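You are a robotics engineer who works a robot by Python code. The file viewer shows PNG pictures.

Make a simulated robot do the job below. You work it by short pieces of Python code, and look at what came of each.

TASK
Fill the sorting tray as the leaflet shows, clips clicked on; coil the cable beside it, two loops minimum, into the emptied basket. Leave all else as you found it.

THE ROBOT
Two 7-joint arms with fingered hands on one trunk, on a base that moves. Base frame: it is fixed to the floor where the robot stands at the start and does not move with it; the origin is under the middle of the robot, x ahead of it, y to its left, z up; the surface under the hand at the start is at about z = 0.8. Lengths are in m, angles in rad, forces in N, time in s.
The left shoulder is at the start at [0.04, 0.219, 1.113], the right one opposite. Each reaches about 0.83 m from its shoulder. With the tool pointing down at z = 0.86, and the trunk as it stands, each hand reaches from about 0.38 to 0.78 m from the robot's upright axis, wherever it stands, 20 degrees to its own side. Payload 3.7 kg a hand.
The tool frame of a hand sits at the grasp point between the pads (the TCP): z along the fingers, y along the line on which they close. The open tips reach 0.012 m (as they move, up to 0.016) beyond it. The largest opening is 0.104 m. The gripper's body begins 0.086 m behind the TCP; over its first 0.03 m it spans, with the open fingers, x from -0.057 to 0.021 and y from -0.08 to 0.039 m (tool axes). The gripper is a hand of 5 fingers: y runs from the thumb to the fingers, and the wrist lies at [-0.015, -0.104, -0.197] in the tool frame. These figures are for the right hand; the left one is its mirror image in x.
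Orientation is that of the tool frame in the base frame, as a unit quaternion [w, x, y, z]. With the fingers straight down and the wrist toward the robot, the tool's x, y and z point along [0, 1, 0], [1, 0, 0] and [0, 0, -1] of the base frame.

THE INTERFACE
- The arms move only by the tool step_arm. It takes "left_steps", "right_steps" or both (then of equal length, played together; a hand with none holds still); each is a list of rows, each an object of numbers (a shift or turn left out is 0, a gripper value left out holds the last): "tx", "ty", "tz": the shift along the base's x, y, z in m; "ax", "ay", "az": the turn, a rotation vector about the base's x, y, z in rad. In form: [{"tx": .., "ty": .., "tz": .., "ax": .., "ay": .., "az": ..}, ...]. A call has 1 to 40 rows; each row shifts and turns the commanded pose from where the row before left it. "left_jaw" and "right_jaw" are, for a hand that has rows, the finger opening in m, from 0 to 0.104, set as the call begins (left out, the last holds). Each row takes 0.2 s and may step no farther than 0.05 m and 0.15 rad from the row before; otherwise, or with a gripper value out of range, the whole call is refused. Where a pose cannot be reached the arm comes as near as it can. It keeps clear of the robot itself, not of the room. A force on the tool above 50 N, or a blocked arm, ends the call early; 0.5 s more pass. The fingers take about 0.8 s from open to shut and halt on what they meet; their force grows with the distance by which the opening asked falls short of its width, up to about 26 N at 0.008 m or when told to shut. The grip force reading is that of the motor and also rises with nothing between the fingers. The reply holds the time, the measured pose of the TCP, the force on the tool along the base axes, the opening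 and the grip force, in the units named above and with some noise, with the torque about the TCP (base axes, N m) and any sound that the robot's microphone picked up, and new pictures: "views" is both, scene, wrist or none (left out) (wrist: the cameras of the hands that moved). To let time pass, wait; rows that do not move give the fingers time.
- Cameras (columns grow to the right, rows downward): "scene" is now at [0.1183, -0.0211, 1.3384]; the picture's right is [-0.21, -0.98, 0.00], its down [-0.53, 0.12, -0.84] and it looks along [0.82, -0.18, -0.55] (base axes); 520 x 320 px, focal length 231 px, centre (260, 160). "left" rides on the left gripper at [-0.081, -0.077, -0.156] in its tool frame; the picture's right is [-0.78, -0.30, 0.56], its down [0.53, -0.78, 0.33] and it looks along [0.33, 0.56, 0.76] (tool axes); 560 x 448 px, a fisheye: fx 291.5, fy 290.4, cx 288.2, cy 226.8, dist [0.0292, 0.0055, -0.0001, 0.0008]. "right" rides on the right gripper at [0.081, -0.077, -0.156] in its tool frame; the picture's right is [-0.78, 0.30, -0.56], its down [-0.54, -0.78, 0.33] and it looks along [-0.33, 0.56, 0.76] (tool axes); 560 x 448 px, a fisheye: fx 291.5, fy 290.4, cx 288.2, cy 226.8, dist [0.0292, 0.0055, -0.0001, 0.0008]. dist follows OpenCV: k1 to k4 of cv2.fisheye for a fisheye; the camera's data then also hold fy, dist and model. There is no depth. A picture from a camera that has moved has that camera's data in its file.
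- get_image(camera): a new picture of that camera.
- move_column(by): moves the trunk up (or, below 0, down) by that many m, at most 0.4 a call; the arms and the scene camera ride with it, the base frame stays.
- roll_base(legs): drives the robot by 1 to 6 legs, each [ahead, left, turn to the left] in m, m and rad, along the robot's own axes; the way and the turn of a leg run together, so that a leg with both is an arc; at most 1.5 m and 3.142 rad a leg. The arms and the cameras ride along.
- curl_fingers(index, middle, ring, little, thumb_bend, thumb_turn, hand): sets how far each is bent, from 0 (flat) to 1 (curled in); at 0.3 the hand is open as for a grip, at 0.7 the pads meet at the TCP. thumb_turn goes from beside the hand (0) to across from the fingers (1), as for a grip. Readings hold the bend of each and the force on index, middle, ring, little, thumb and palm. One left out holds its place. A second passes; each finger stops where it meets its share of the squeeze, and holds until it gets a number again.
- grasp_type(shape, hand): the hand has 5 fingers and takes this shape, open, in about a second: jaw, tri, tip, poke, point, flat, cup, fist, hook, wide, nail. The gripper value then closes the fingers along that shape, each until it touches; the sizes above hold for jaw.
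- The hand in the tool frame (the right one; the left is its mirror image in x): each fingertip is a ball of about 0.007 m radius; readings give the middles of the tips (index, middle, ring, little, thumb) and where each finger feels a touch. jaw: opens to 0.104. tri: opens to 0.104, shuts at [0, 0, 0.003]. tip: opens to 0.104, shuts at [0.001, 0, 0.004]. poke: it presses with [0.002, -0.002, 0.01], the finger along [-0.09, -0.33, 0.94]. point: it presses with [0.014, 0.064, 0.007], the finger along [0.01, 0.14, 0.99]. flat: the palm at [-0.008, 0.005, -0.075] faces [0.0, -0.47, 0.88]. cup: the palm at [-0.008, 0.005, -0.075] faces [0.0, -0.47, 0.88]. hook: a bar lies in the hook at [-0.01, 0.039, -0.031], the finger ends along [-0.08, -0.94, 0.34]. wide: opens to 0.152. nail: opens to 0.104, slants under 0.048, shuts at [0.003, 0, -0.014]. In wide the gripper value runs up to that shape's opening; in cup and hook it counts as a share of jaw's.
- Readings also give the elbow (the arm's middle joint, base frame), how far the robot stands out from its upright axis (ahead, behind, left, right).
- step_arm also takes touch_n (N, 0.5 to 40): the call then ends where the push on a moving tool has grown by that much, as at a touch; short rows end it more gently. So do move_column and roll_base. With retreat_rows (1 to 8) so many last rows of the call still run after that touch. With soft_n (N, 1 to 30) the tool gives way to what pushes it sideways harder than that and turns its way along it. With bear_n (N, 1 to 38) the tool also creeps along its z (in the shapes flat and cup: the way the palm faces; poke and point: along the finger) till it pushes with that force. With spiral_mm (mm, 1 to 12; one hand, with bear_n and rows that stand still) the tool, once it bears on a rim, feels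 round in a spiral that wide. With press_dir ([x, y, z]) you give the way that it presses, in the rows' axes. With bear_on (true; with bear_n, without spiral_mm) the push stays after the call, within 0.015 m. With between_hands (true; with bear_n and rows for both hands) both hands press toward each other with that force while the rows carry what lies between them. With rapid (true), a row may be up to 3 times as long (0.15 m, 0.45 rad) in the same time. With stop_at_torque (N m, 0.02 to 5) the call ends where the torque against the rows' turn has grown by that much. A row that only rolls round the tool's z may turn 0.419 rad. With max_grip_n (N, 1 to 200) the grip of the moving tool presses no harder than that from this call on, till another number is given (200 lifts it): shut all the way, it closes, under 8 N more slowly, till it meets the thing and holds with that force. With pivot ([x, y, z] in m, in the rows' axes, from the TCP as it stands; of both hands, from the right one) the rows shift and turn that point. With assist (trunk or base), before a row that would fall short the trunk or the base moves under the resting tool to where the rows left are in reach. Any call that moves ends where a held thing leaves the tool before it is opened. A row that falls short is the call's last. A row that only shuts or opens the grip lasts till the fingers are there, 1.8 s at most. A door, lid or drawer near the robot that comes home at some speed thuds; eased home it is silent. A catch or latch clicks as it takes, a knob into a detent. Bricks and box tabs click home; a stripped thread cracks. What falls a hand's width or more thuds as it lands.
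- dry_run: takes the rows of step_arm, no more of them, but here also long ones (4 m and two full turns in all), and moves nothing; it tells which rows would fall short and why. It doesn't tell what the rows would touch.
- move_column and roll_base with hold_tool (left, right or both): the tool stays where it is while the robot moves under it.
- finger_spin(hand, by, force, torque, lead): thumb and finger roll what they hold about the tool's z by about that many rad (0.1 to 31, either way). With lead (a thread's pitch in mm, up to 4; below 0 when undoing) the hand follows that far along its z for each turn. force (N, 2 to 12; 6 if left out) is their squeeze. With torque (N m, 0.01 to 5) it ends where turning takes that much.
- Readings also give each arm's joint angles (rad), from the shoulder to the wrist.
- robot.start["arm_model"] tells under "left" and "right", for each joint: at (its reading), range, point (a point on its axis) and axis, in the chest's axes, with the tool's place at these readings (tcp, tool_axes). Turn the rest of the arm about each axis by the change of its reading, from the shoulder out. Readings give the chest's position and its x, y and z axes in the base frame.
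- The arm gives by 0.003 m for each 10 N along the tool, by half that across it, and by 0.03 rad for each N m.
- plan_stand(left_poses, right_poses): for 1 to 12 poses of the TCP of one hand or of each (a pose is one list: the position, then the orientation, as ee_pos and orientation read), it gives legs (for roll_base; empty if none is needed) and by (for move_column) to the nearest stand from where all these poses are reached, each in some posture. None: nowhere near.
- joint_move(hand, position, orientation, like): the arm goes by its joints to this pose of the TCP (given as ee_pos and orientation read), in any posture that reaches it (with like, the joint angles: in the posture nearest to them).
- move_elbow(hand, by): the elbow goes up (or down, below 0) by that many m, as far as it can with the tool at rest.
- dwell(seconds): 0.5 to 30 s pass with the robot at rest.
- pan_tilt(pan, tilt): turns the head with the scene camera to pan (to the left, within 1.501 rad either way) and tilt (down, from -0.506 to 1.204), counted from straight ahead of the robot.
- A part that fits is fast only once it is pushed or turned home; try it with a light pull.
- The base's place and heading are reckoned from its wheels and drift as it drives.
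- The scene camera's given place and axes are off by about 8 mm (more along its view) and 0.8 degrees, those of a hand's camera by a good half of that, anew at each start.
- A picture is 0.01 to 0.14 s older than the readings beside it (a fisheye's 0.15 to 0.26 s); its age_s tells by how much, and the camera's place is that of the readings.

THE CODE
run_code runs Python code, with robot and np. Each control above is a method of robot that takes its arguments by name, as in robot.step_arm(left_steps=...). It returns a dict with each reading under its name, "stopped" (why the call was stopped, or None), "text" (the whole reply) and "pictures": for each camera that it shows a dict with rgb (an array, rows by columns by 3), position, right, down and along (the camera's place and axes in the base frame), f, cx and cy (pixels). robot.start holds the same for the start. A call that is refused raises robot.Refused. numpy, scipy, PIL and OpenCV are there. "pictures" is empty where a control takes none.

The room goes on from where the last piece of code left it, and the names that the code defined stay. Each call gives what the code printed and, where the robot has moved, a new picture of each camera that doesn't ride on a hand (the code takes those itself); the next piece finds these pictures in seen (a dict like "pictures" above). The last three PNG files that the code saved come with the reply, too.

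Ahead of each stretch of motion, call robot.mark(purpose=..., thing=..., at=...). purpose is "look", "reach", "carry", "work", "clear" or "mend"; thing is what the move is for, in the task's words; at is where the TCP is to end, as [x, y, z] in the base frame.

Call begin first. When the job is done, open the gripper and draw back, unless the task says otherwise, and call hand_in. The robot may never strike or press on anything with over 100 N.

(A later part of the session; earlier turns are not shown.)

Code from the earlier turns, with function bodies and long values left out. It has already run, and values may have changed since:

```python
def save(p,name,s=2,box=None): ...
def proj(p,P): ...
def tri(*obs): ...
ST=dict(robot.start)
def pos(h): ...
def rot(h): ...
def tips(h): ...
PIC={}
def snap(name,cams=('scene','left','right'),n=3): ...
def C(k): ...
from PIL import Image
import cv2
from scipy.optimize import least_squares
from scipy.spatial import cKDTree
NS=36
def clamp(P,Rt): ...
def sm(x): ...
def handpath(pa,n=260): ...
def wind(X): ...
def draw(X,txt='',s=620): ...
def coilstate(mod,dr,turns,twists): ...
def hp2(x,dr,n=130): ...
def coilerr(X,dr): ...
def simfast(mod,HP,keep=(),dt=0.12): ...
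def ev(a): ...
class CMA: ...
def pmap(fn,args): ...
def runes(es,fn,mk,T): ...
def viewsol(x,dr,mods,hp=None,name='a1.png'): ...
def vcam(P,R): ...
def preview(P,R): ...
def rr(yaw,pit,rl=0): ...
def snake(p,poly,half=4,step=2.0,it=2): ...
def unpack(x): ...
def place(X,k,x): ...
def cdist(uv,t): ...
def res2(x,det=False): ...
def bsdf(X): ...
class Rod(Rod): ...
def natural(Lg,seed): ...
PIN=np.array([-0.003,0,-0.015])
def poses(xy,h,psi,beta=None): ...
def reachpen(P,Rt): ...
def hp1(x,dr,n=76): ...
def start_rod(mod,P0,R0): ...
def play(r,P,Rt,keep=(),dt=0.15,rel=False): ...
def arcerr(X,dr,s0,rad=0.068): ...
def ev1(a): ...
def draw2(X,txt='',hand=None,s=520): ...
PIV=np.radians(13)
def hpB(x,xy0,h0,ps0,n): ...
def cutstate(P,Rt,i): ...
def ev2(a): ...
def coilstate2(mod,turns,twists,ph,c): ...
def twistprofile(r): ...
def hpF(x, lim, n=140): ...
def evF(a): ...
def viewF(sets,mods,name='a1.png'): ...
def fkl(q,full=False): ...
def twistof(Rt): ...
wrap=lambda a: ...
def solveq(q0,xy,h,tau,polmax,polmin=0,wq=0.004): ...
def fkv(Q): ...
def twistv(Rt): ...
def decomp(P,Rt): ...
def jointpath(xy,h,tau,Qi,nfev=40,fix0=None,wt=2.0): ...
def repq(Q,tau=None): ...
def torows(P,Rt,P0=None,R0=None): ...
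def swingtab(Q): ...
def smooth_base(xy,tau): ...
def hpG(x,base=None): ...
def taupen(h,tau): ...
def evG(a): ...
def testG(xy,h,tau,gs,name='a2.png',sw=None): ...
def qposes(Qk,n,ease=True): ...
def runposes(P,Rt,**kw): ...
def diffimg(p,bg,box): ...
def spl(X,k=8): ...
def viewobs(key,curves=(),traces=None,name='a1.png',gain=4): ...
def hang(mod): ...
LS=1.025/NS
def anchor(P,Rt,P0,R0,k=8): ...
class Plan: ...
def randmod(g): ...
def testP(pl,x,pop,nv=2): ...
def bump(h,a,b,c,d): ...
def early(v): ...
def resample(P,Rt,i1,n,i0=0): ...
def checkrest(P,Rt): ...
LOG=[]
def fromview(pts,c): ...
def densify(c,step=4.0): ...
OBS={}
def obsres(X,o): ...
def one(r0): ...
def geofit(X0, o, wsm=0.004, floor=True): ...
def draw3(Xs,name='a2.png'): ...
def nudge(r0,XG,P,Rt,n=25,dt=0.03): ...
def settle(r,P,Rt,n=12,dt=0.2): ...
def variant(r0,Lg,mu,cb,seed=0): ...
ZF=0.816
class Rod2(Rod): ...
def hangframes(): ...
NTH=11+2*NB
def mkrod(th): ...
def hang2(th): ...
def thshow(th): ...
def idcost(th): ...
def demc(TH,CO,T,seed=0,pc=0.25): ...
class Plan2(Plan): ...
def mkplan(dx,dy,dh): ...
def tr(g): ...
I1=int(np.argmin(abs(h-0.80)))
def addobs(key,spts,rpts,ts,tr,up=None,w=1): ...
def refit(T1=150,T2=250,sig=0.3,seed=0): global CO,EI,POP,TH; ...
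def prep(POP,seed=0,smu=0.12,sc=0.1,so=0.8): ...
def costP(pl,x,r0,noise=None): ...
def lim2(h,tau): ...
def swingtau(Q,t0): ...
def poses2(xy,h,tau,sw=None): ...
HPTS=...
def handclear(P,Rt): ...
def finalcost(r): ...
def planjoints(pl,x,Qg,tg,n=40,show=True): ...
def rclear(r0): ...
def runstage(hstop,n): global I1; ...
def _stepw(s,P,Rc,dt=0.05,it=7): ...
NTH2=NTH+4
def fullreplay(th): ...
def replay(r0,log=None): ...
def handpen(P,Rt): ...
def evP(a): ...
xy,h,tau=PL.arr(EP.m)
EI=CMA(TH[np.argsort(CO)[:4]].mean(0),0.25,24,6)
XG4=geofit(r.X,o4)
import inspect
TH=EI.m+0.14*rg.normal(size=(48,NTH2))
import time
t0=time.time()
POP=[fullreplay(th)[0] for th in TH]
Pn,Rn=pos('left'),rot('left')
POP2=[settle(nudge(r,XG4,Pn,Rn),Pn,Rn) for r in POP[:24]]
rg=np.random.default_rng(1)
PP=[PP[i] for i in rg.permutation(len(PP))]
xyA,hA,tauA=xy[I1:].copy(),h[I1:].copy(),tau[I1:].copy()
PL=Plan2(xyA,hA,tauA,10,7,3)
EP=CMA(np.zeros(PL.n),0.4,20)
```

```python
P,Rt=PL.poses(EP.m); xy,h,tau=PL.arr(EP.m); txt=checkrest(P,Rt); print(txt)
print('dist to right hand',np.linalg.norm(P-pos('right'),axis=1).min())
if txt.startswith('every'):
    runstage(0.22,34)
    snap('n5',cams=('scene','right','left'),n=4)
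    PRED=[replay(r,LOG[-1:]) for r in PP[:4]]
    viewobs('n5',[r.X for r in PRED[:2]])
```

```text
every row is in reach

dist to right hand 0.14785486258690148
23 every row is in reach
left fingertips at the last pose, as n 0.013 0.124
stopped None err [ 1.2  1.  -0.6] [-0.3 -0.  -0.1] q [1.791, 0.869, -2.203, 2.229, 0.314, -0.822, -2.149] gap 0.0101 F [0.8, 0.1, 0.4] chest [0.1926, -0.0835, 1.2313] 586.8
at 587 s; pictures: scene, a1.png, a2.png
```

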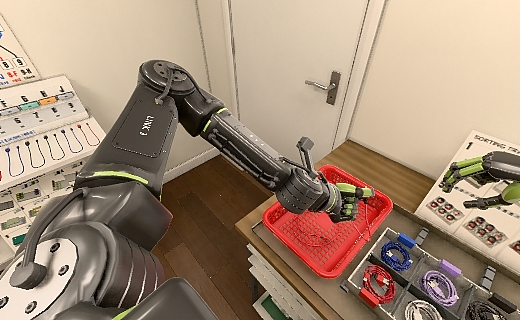

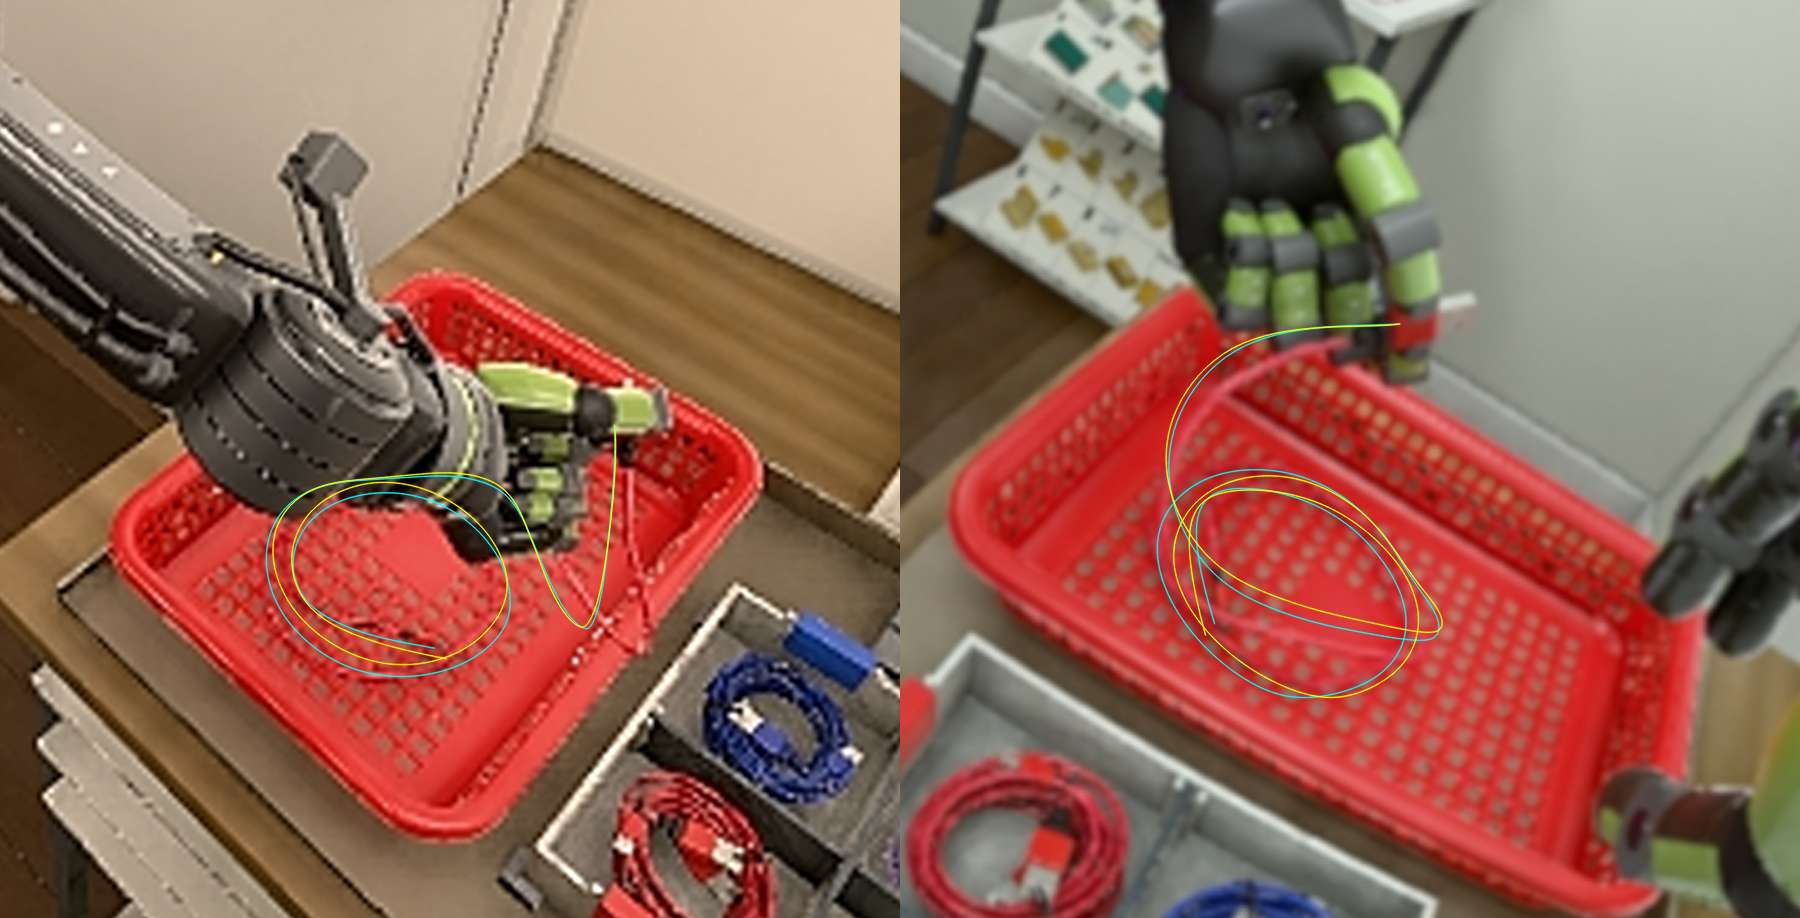

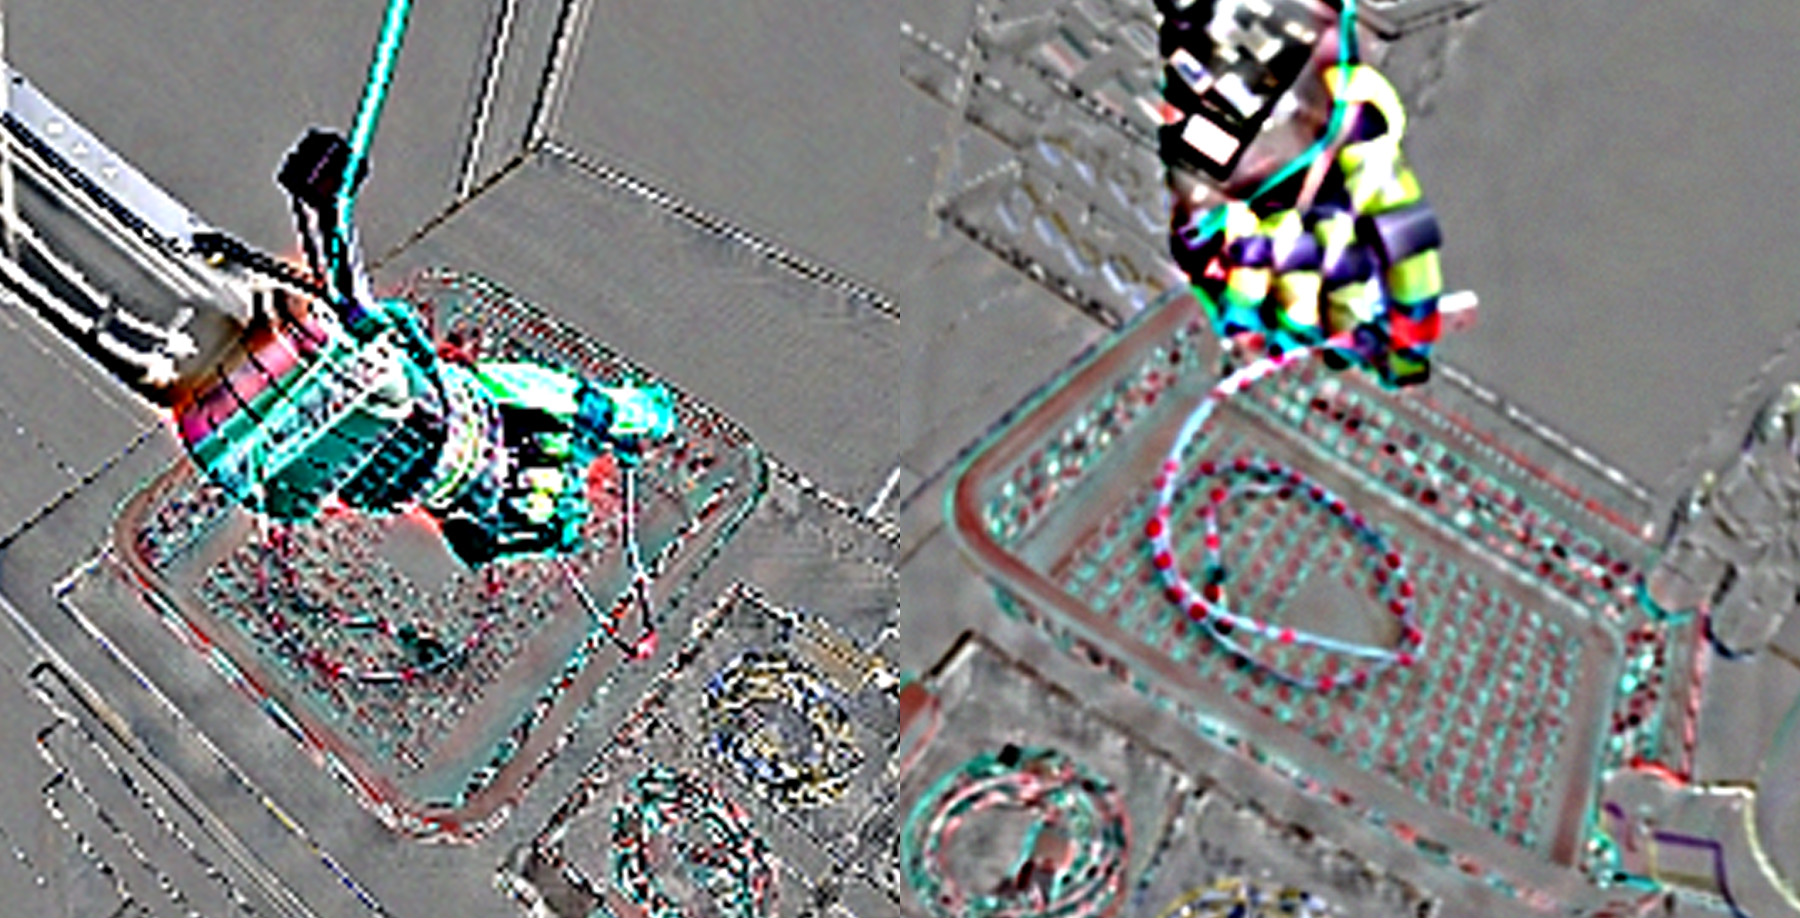

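```python
ims=[]
for k in ['n2','n3','n4','n5']:
    p=PIC[k+'l']; im=p['rgb'].copy(); pc=C(k+'l')
    Pc,Rc=clamp(p['tcp'],p['R'])
    uv=np.asarray(proj(pc,np.array([Pc]))) [0]
    box=(uv-[110,110]).astype(int); s=4
    M=np.array([[s,0,-box[0]*s],[0,s,-box[1]*s]],float); o=cv2.warpAffine(im,M,(880,880),flags=cv2.INTER_CUBIC)
    if k=='n5':
        for j,r in enumerate(PRED[:2]):
            u=(np.asarray(proj(pc,spl(r.X)))-box)*s; cv2.polylines(o,[(u*16).astype(np.int32)],False,[(0,255,255),(255,255,0)][j],1,cv2.LINE_AA,4)
    ims.append(o)
Image.fromarray(np.vstack([np.hstack(ims[:2]),np.hstack(ims[2:])])).save('a1.png')
save(PIC['n5l'],'a2.png',2.5)
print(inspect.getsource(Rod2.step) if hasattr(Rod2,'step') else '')
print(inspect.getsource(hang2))
```

```text
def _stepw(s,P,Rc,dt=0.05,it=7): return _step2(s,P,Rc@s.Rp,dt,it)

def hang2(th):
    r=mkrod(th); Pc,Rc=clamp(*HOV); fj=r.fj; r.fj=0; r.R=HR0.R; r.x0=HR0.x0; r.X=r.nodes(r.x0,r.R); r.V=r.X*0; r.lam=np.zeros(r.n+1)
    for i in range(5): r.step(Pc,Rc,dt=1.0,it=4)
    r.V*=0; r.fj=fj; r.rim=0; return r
at 587 s; pictures: a1.png, a2.png
```

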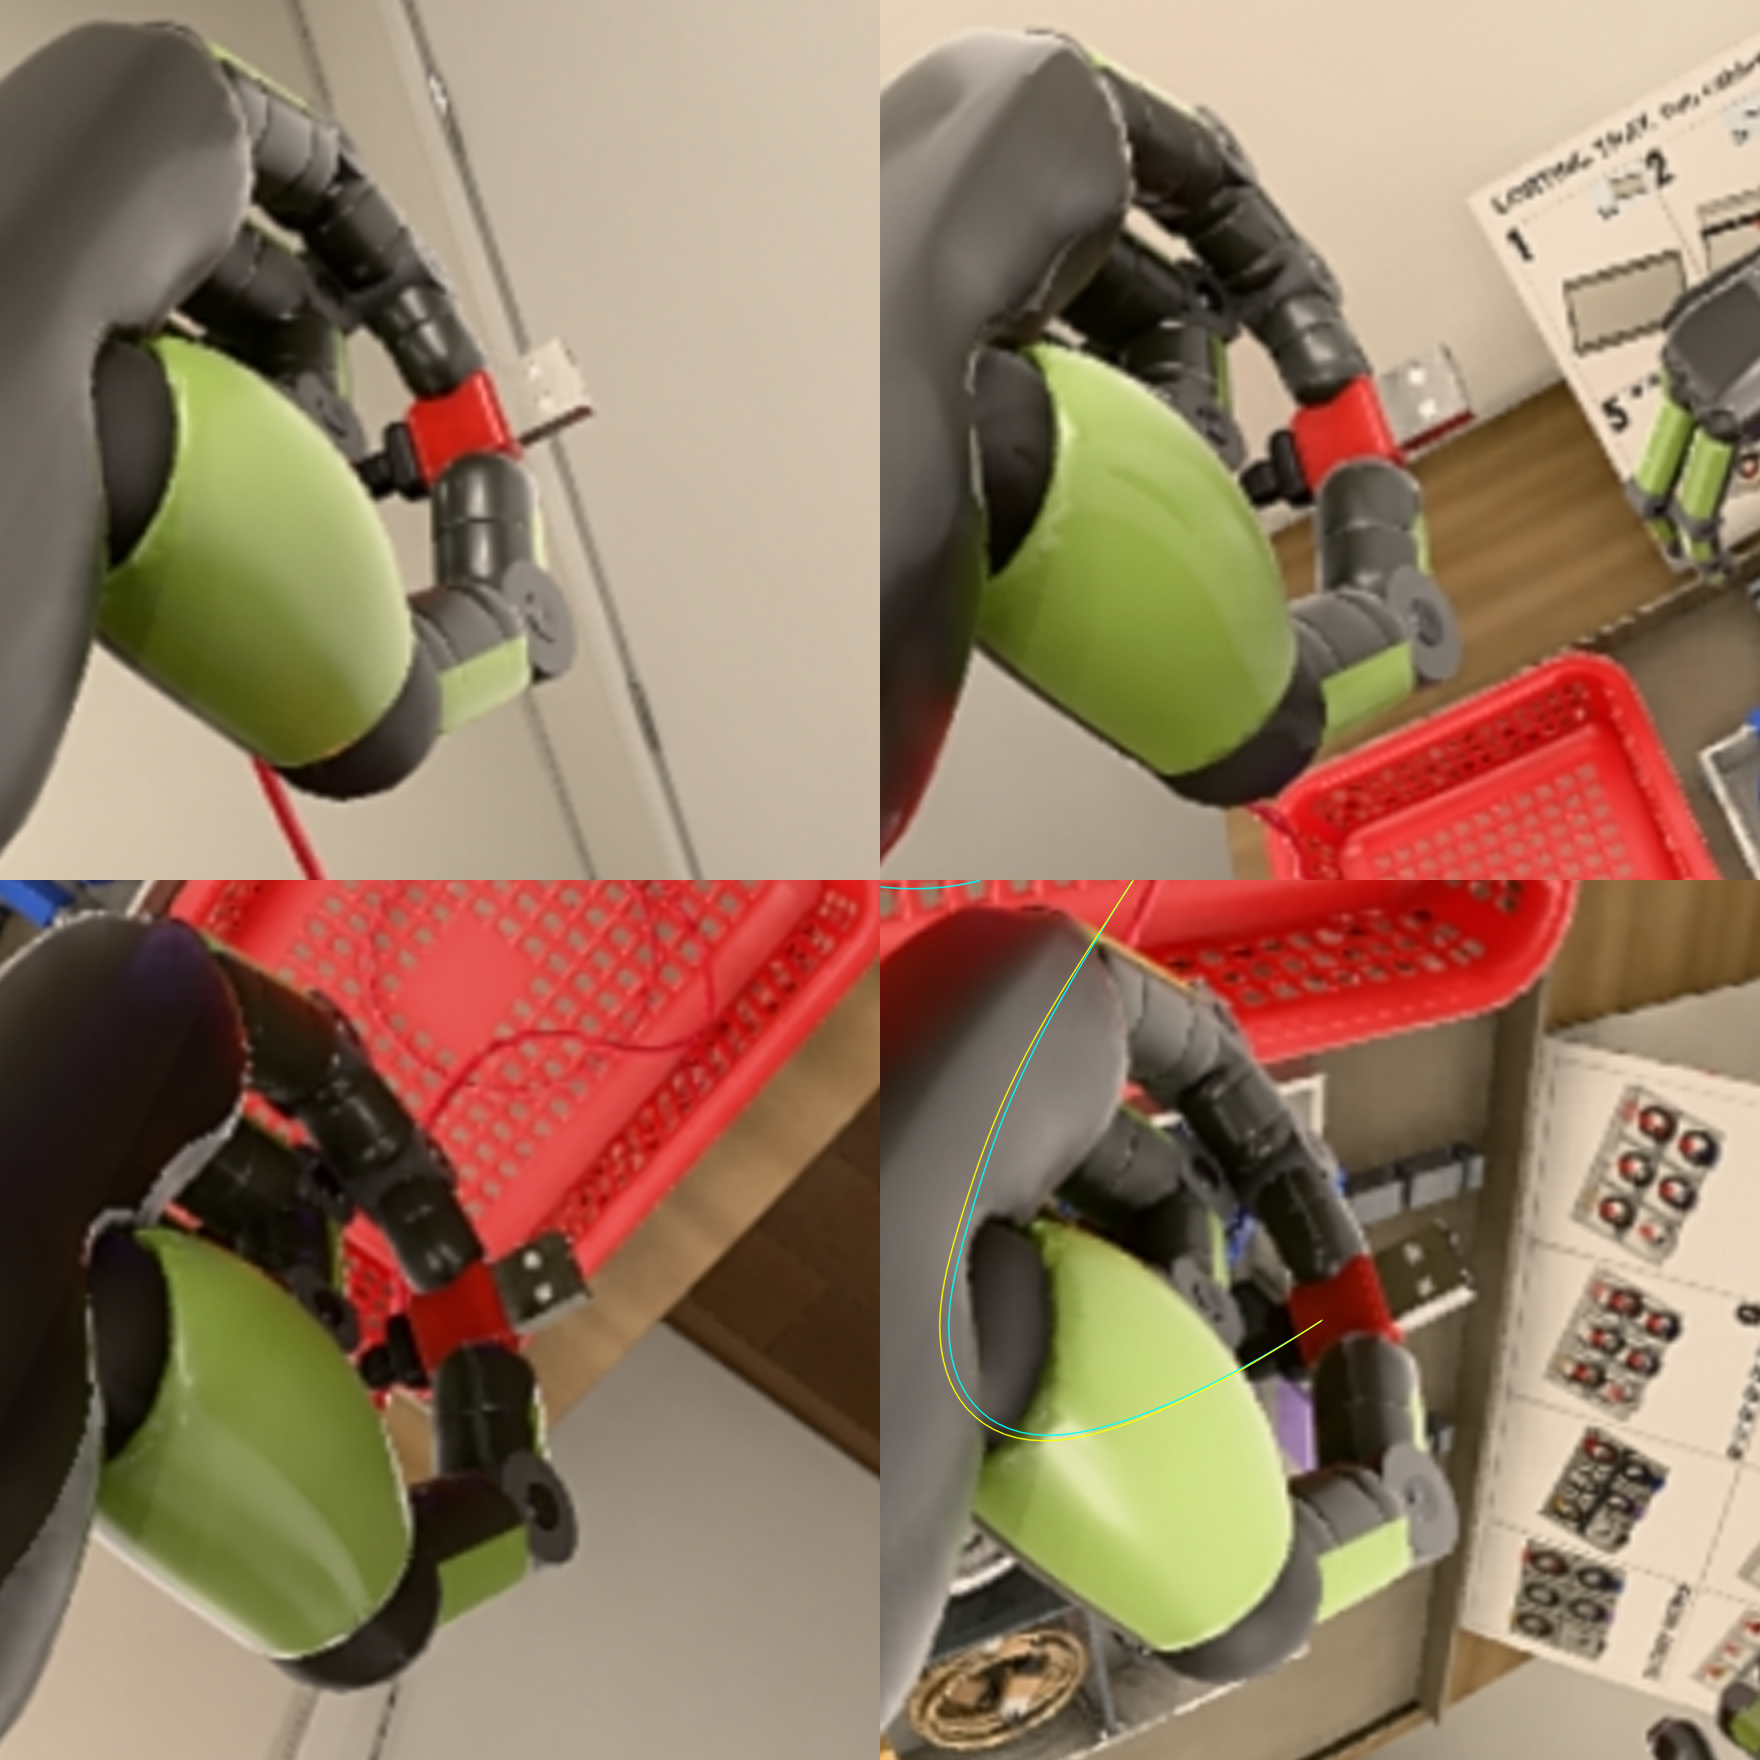

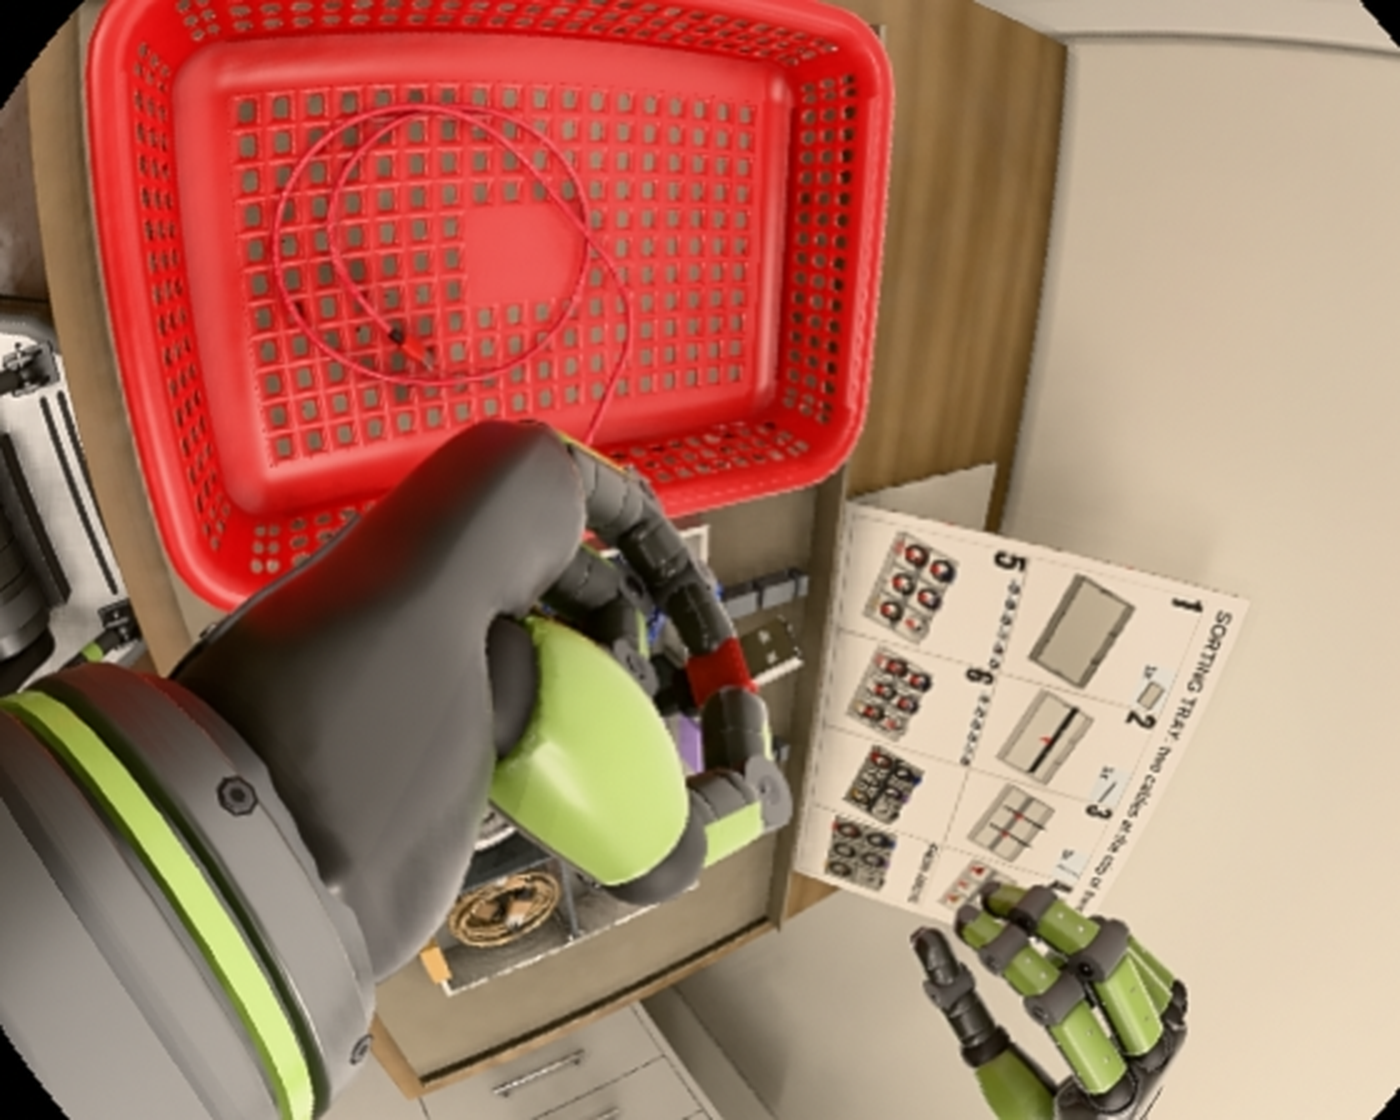

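```python
print(NTH,NTH2,EI.m[NTH:], TH.mean(0)[NTH:])
o5=addobs('n5',[[(629,465),(630,500),(633,550),(640,590),(648,625),(648,645),(638,655),(615,640),(590,607),(567,572)],[(492,618),(475,640),(450,662),(410,677),(370,678),(325,668),(295,640),(275,600),(266,560)],[(400,632),(365,622),(330,607),(300,585),(283,545)]],
 [[(1335,345),(1290,352),(1255,370),(1220,395),(1190,430),(1172,467),(1163,510),(1163,550),(1175,590),(1200,613),(1240,626),(1287,637),(1340,650),(1385,657),(1407,658),(1415,637),(1408,607),(1397,575),(1383,545),(1360,520),(1330,493),(1297,477),(1243,465),(1210,470),(1178,495)],[(1215,630),(1250,657),(1290,678),(1325,685),(1362,678)],[(1215,575),(1213,540),(1217,497)]],None,None)
# plug axis by triangulation
cl=C('n5l'); p=PIC['n5l']; Pc,Rc=clamp(p['tcp'],p['R']); uv=np.asarray(proj(cl,np.array([Pc])))[0]; box=(uv-110).astype(int)
fl=lambda u,v:np.array([u-880,v-880])/4+box
tipL=fl(1460,1255); bootL=fl(1243,1348)
tipR=fromview([(1477,305)],'r')[0]; bootR=fromview([(1345,347)],'r')[0]; bootS=fromview([(628,460)],'s')[0]
a=tri((cl,*tipL),(o5['cr'],*tipR)); b=tri((cl,*bootL),(o5['cr'],*bootR),(o5['cs'],*bootS)); print(a,b)
print('model',PRED[0].X[:4], 'Pc',Pc)
viewobs('n5',[r.X for r in PRED[:1]],o5)
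```

```text
35 39 [ 0.73216607  2.67328473  0.17088004 -1.71698234] [ 0.71936137  2.70085778  0.12771968 -1.72435962]
(array([0.70641652, 0.07053497, 1.04620514]), [array([ 1.2, -0.3]), array([-0.7,  0. ])]) (array([0.68043046, 0.04588503, 1.02345959]), [array([0.5, 3. ]), array([2. , 0.7]), array([-1. ,  0.6])])
model [[0.68896804 0.05732179 1.03355497]
 [0.6687952  0.04528126 1.02532737]
 [0.64878022 0.03308596 1.00924661]
 [0.64154561 0.0250881  0.98294812]] Pc [0.68889899 0.05728638 1.03383817]
at 587 s; pictures: a1.png, a2.png
```

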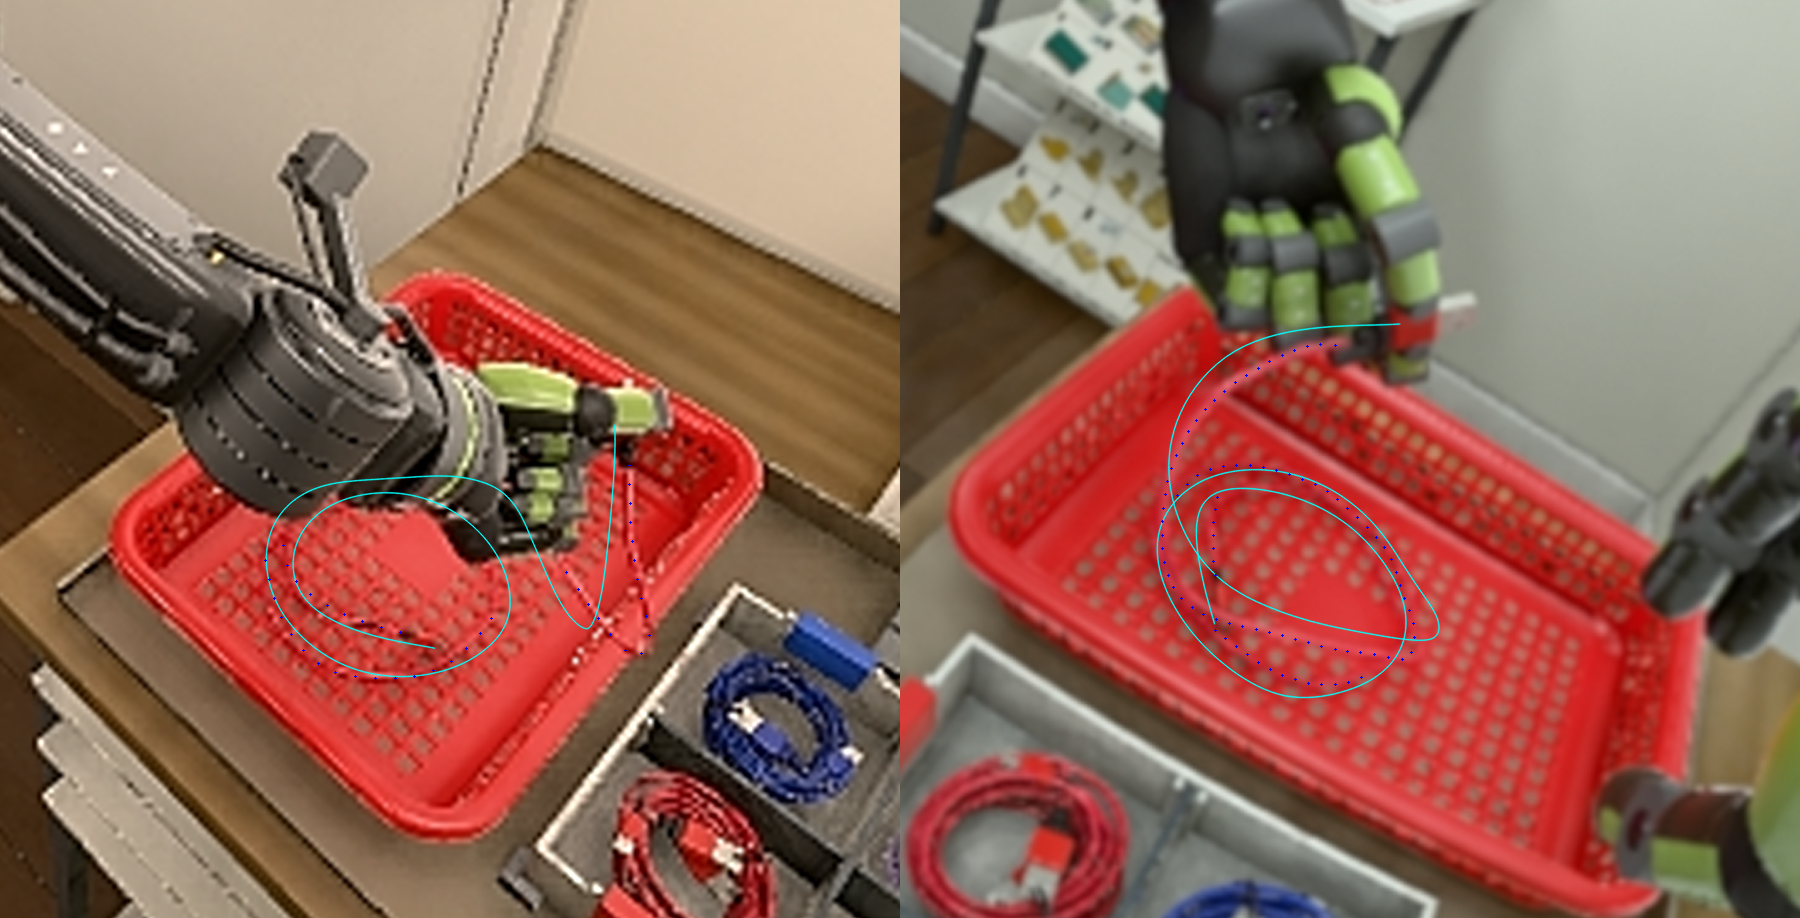

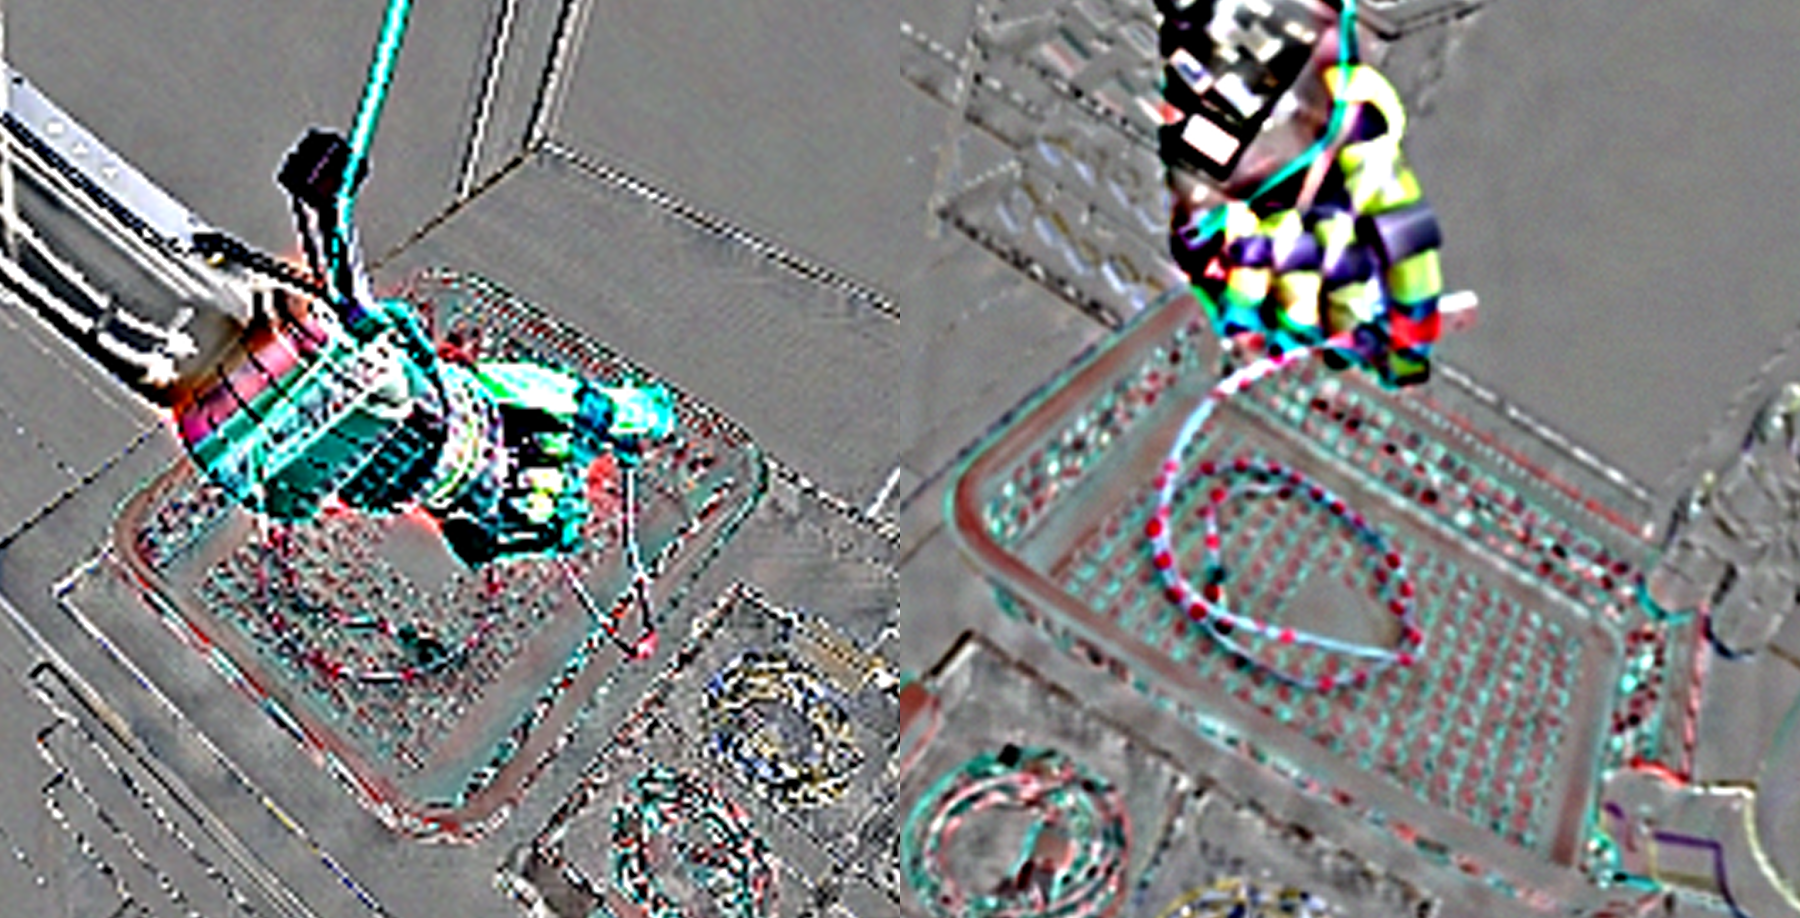

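```python
Rt5=PIC['n5l']['R']; P5=PIC['n5l']['tcp']
d=b[0]-a[0]; print(np.linalg.norm(d)); d/=np.linalg.norm(d); print('tool',Rt5.T@d,'clamp',Rc.T@d,'tip',Rt5.T@(a[0]-P5),'boot',Rt5.T@(b[0]-P5))
print(tips('left') if callable(tips) else '')
print((np.array(ST['left_fingertips'])-P5)@Rt5)
# right camera zoom of the plug
p=PIC['n5r']; u=fromview([(1400,330)],'r')[0]; bx=(u-[50,40]).astype(int); s=10
o=cv2.warpAffine(p['rgb'],np.array([[s,0,-bx[0]*s],[0,s,-bx[1]*s]],float),(1000,800),flags=cv2.INTER_CUBIC)
for q in (np.array(ST['left_fingertips']).tolist()+[a[0],b[0]]):
    v=(np.asarray(proj(o5['cr'],np.array([q])))[0]-bx)*s; cv2.circle(o,(int(v[0]),int(v[1])),4,(0,255,255),-1)
p=PIC['n5s']; u=fromview([(620,430)],'s')[0]; bx=(u-[25,25]).astype(int); s=16
o2=cv2.warpAffine(p['rgb'],np.array([[s,0,-bx[0]*s],[0,s,-bx[1]*s]],float),(800,800),flags=cv2.INTER_CUBIC)
for q in (np.array(ST['left_fingertips']).tolist()+[a[0],b[0]]):
    v=(np.asarray(proj(o5['cs'],np.array([q])))[0]-bx)*s; cv2.circle(o2,(int(v[0]),int(v[1])),4,(0,255,255),-1)
Image.fromarray(np.hstack([o,o2])).save('a1.png')
```

```text
0.04242941668847628
tool [ 0.99547479  0.09413643 -0.01297209] clamp [0.97287892 0.09413643 0.21129349] tip [-0.02799781 -0.00141204 -0.01209365] boot [ 0.01423961  0.00258212 -0.01264405]
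[[0.69267362 0.06144022 1.02487337]
 [0.65035623 0.07725944 1.03590292]
 [0.63335326 0.07114685 1.02984693]
 [0.62177092 0.06594878 1.025801  ]
 [0.68596761 0.05091509 1.04689588]]
[[ 0.93992987  0.74039668 -0.39319284]
 [ 0.96083893  0.77568907 -0.3712858 ]
 [ 0.95432519  0.78638926 -0.35692553]
 [ 0.94949449  0.7930321  -0.34643377]
 [ 0.95541152  0.73059116 -0.37573116]]
at 587 s; pictures: a1.png
```

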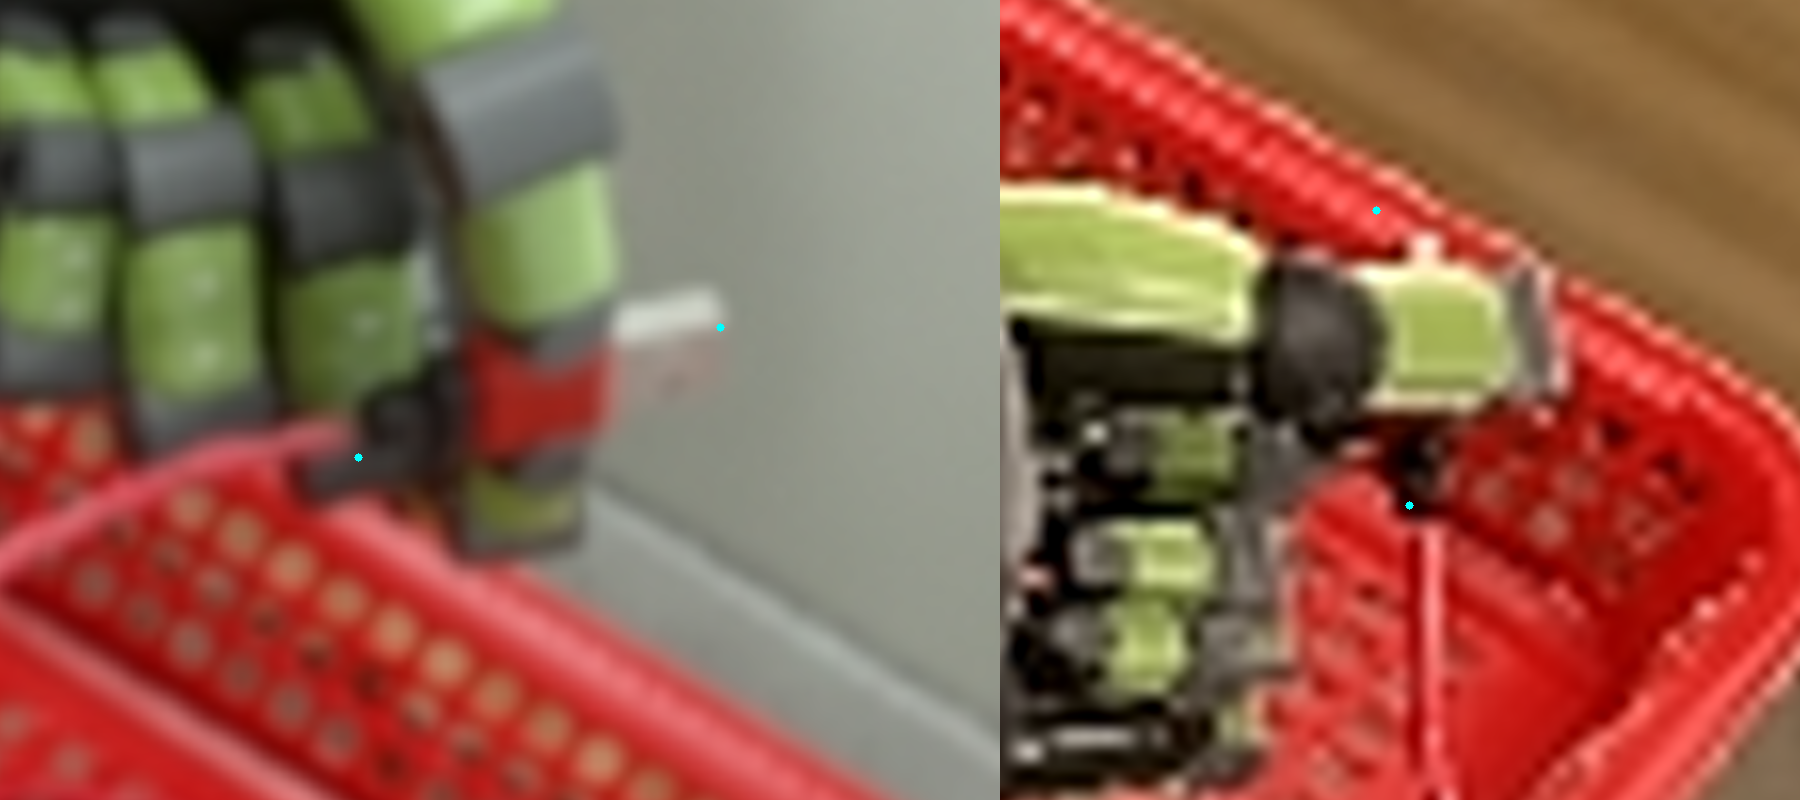

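```python
def obsres(X,o):
    S=spl(X,6); out=[]
    for c in'srl':
        if 'c'+c not in o or len(o[c])==0: continue
        p=o['c'+c]; uv=np.asarray(proj(p,S)); dep=np.linalg.norm(S-np.array(p['position']),axis=1); ok=((S-p['position'])@np.array(p['along']))>0.1*dep; uv[~ok]=9e3
        d,i=cKDTree(uv).query(o[c]); out.append(np.abs(cdist(uv,o[c]))*(d<1.5)*dep[i]/p['f']+d*(d>=1.5)*dep[i]/p['f'])
        if 't'+c in o: out.append(2*np.abs(uv[-1]-o['t'+c])*dep[-1]/p['f'])
    return np.concatenate(out)
Lp=np.array([(592,440),(612,390),(628,340),(627,300),(612,265),(588,232),(550,185),(510,140),(470,113),(430,105),(385,110),(340,128),(300,165),(279,215),(277,260),(290,305),(320,348),(370,375),(420,384),(470,380),(520,362),(560,330),(583,285),(589,240),(578,190),(548,145),(505,118),(460,108),(410,115),(370,140),(340,185),(330,230),(345,280),(375,315),(395,335)],float)/2.5
o5['cl']=C('n5l'); o5['l']=densify(Lp,8.0); o5['tl']=np.array([437,368])/2.5; o5['w']=2
print({k:v.get('w',1) for k,v in OBS.items()})
def geofit(X0,o,wsm=0.004,floor=True):
    n=len(X0); L=np.r_[np.linalg.norm(X0[1]-X0[0]),np.full(NS,LS)]
    def f(x):
        X=x.reshape(n,3); S=spl(X,4); out=[]
        for c in'srl':
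            if 'c'+c not in o or len(o[c])==0: continue
            p=o['c'+c]; uv=np.asarray(proj(p,S)); dep=np.linalg.norm(S-np.array(p['position']),axis=1); uv[((S-p['position'])@np.array(p['along']))<0.1*dep]=9e3
            i=cKDTree(uv).query(o[c])[1]; out.append(cdist(uv,o[c])*dep[i]/p['f'])
            if 't'+c in o: out.append(2*(uv[-1]-o['t'+c])*dep[-1]/p['f'])
        return np.concatenate(out+[3*(np.linalg.norm(np.diff(X,axis=0),axis=1)-L),(X[:1]-X0[:1]).ravel(),0.2*np.diff(X[:4]-X0[:4],axis=0).ravel(),0.12*np.diff(X-X0,3,axis=0).ravel(),0.1*np.diff(X-X0,2,axis=0).ravel(),3*np.minimum(X[:,2]-ZF,0)])
    s=least_squares(f,X0.ravel(),x_scale=0.01,max_nfev=40); X=s.x.reshape(n,3); print('geofit rms',np.sqrt((obsres(X,o)**2).mean())); return X
XG5=geofit(PRED[0].X,o5); print(wind(XG5))
x0=EI.m.copy(); x0[NTH+2]=-1.5; x0[NTH+3]=0.8
print(idcost(EI.m),idcost(x0))
EI4=EI.m.copy(); EI=CMA(x0,0.3,20); runes(EI,idcost,lambda x,g:x,420)
print(EI.m.round(1)); rb,ob=fullreplay(EI.m); print({k:round(float(np.sqrt((obsres(ob[o_['nlog']],o_)**2).mean())),4) for k,o_ in OBS.items()})
viewobs('n5',[rb.X,XG5],o5); draw3([XG5,rb.X])
```

```text
{'n1': 0.4, 'n0': 0.3, 'n2': 0.7, 'n3': 1.5, 'n4': 1.5, 'n5': 2}
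geofit rms 0.001708411516150489
(np.float64(-1.940554567514026), np.float64(-1.2381018229431568))
149.90459187638112 236.10832645884648
423 163 0.02 [[114258, 115227], [114487, 115167], [114164, 115251], [114275, 115197], [114394, 115180], [114090, 114905], [114211, 114585], [113898, 114777], [114141, 114826], [113898, 114807], [113782, 114198], [113912, 114385]]
[ 0.5 -0.8  0.2  1.3 -0.1  1.2 -1.2 -1.2 -0.7 -0.3  1.2 -0.1 -3.4 -0.3
 -2.9 -1.1  0.8 -1.6  0.3 -1.1  2.4 -0.2 -0.2  1.   1.3 -1.2  2.3 -2.5
  0.6 -0.4  1.4  0.9  0.6 -1.1 -1.1  1.   2.4 -0.5 -0.8]
{'n1': 0.0054, 'n0': 0.0058, 'n2': 0.0017, 'n3': 0.0028, 'n4': 0.0034, 'n5': 0.0044}
at 587 s; pictures: a1.png, a2.png
```

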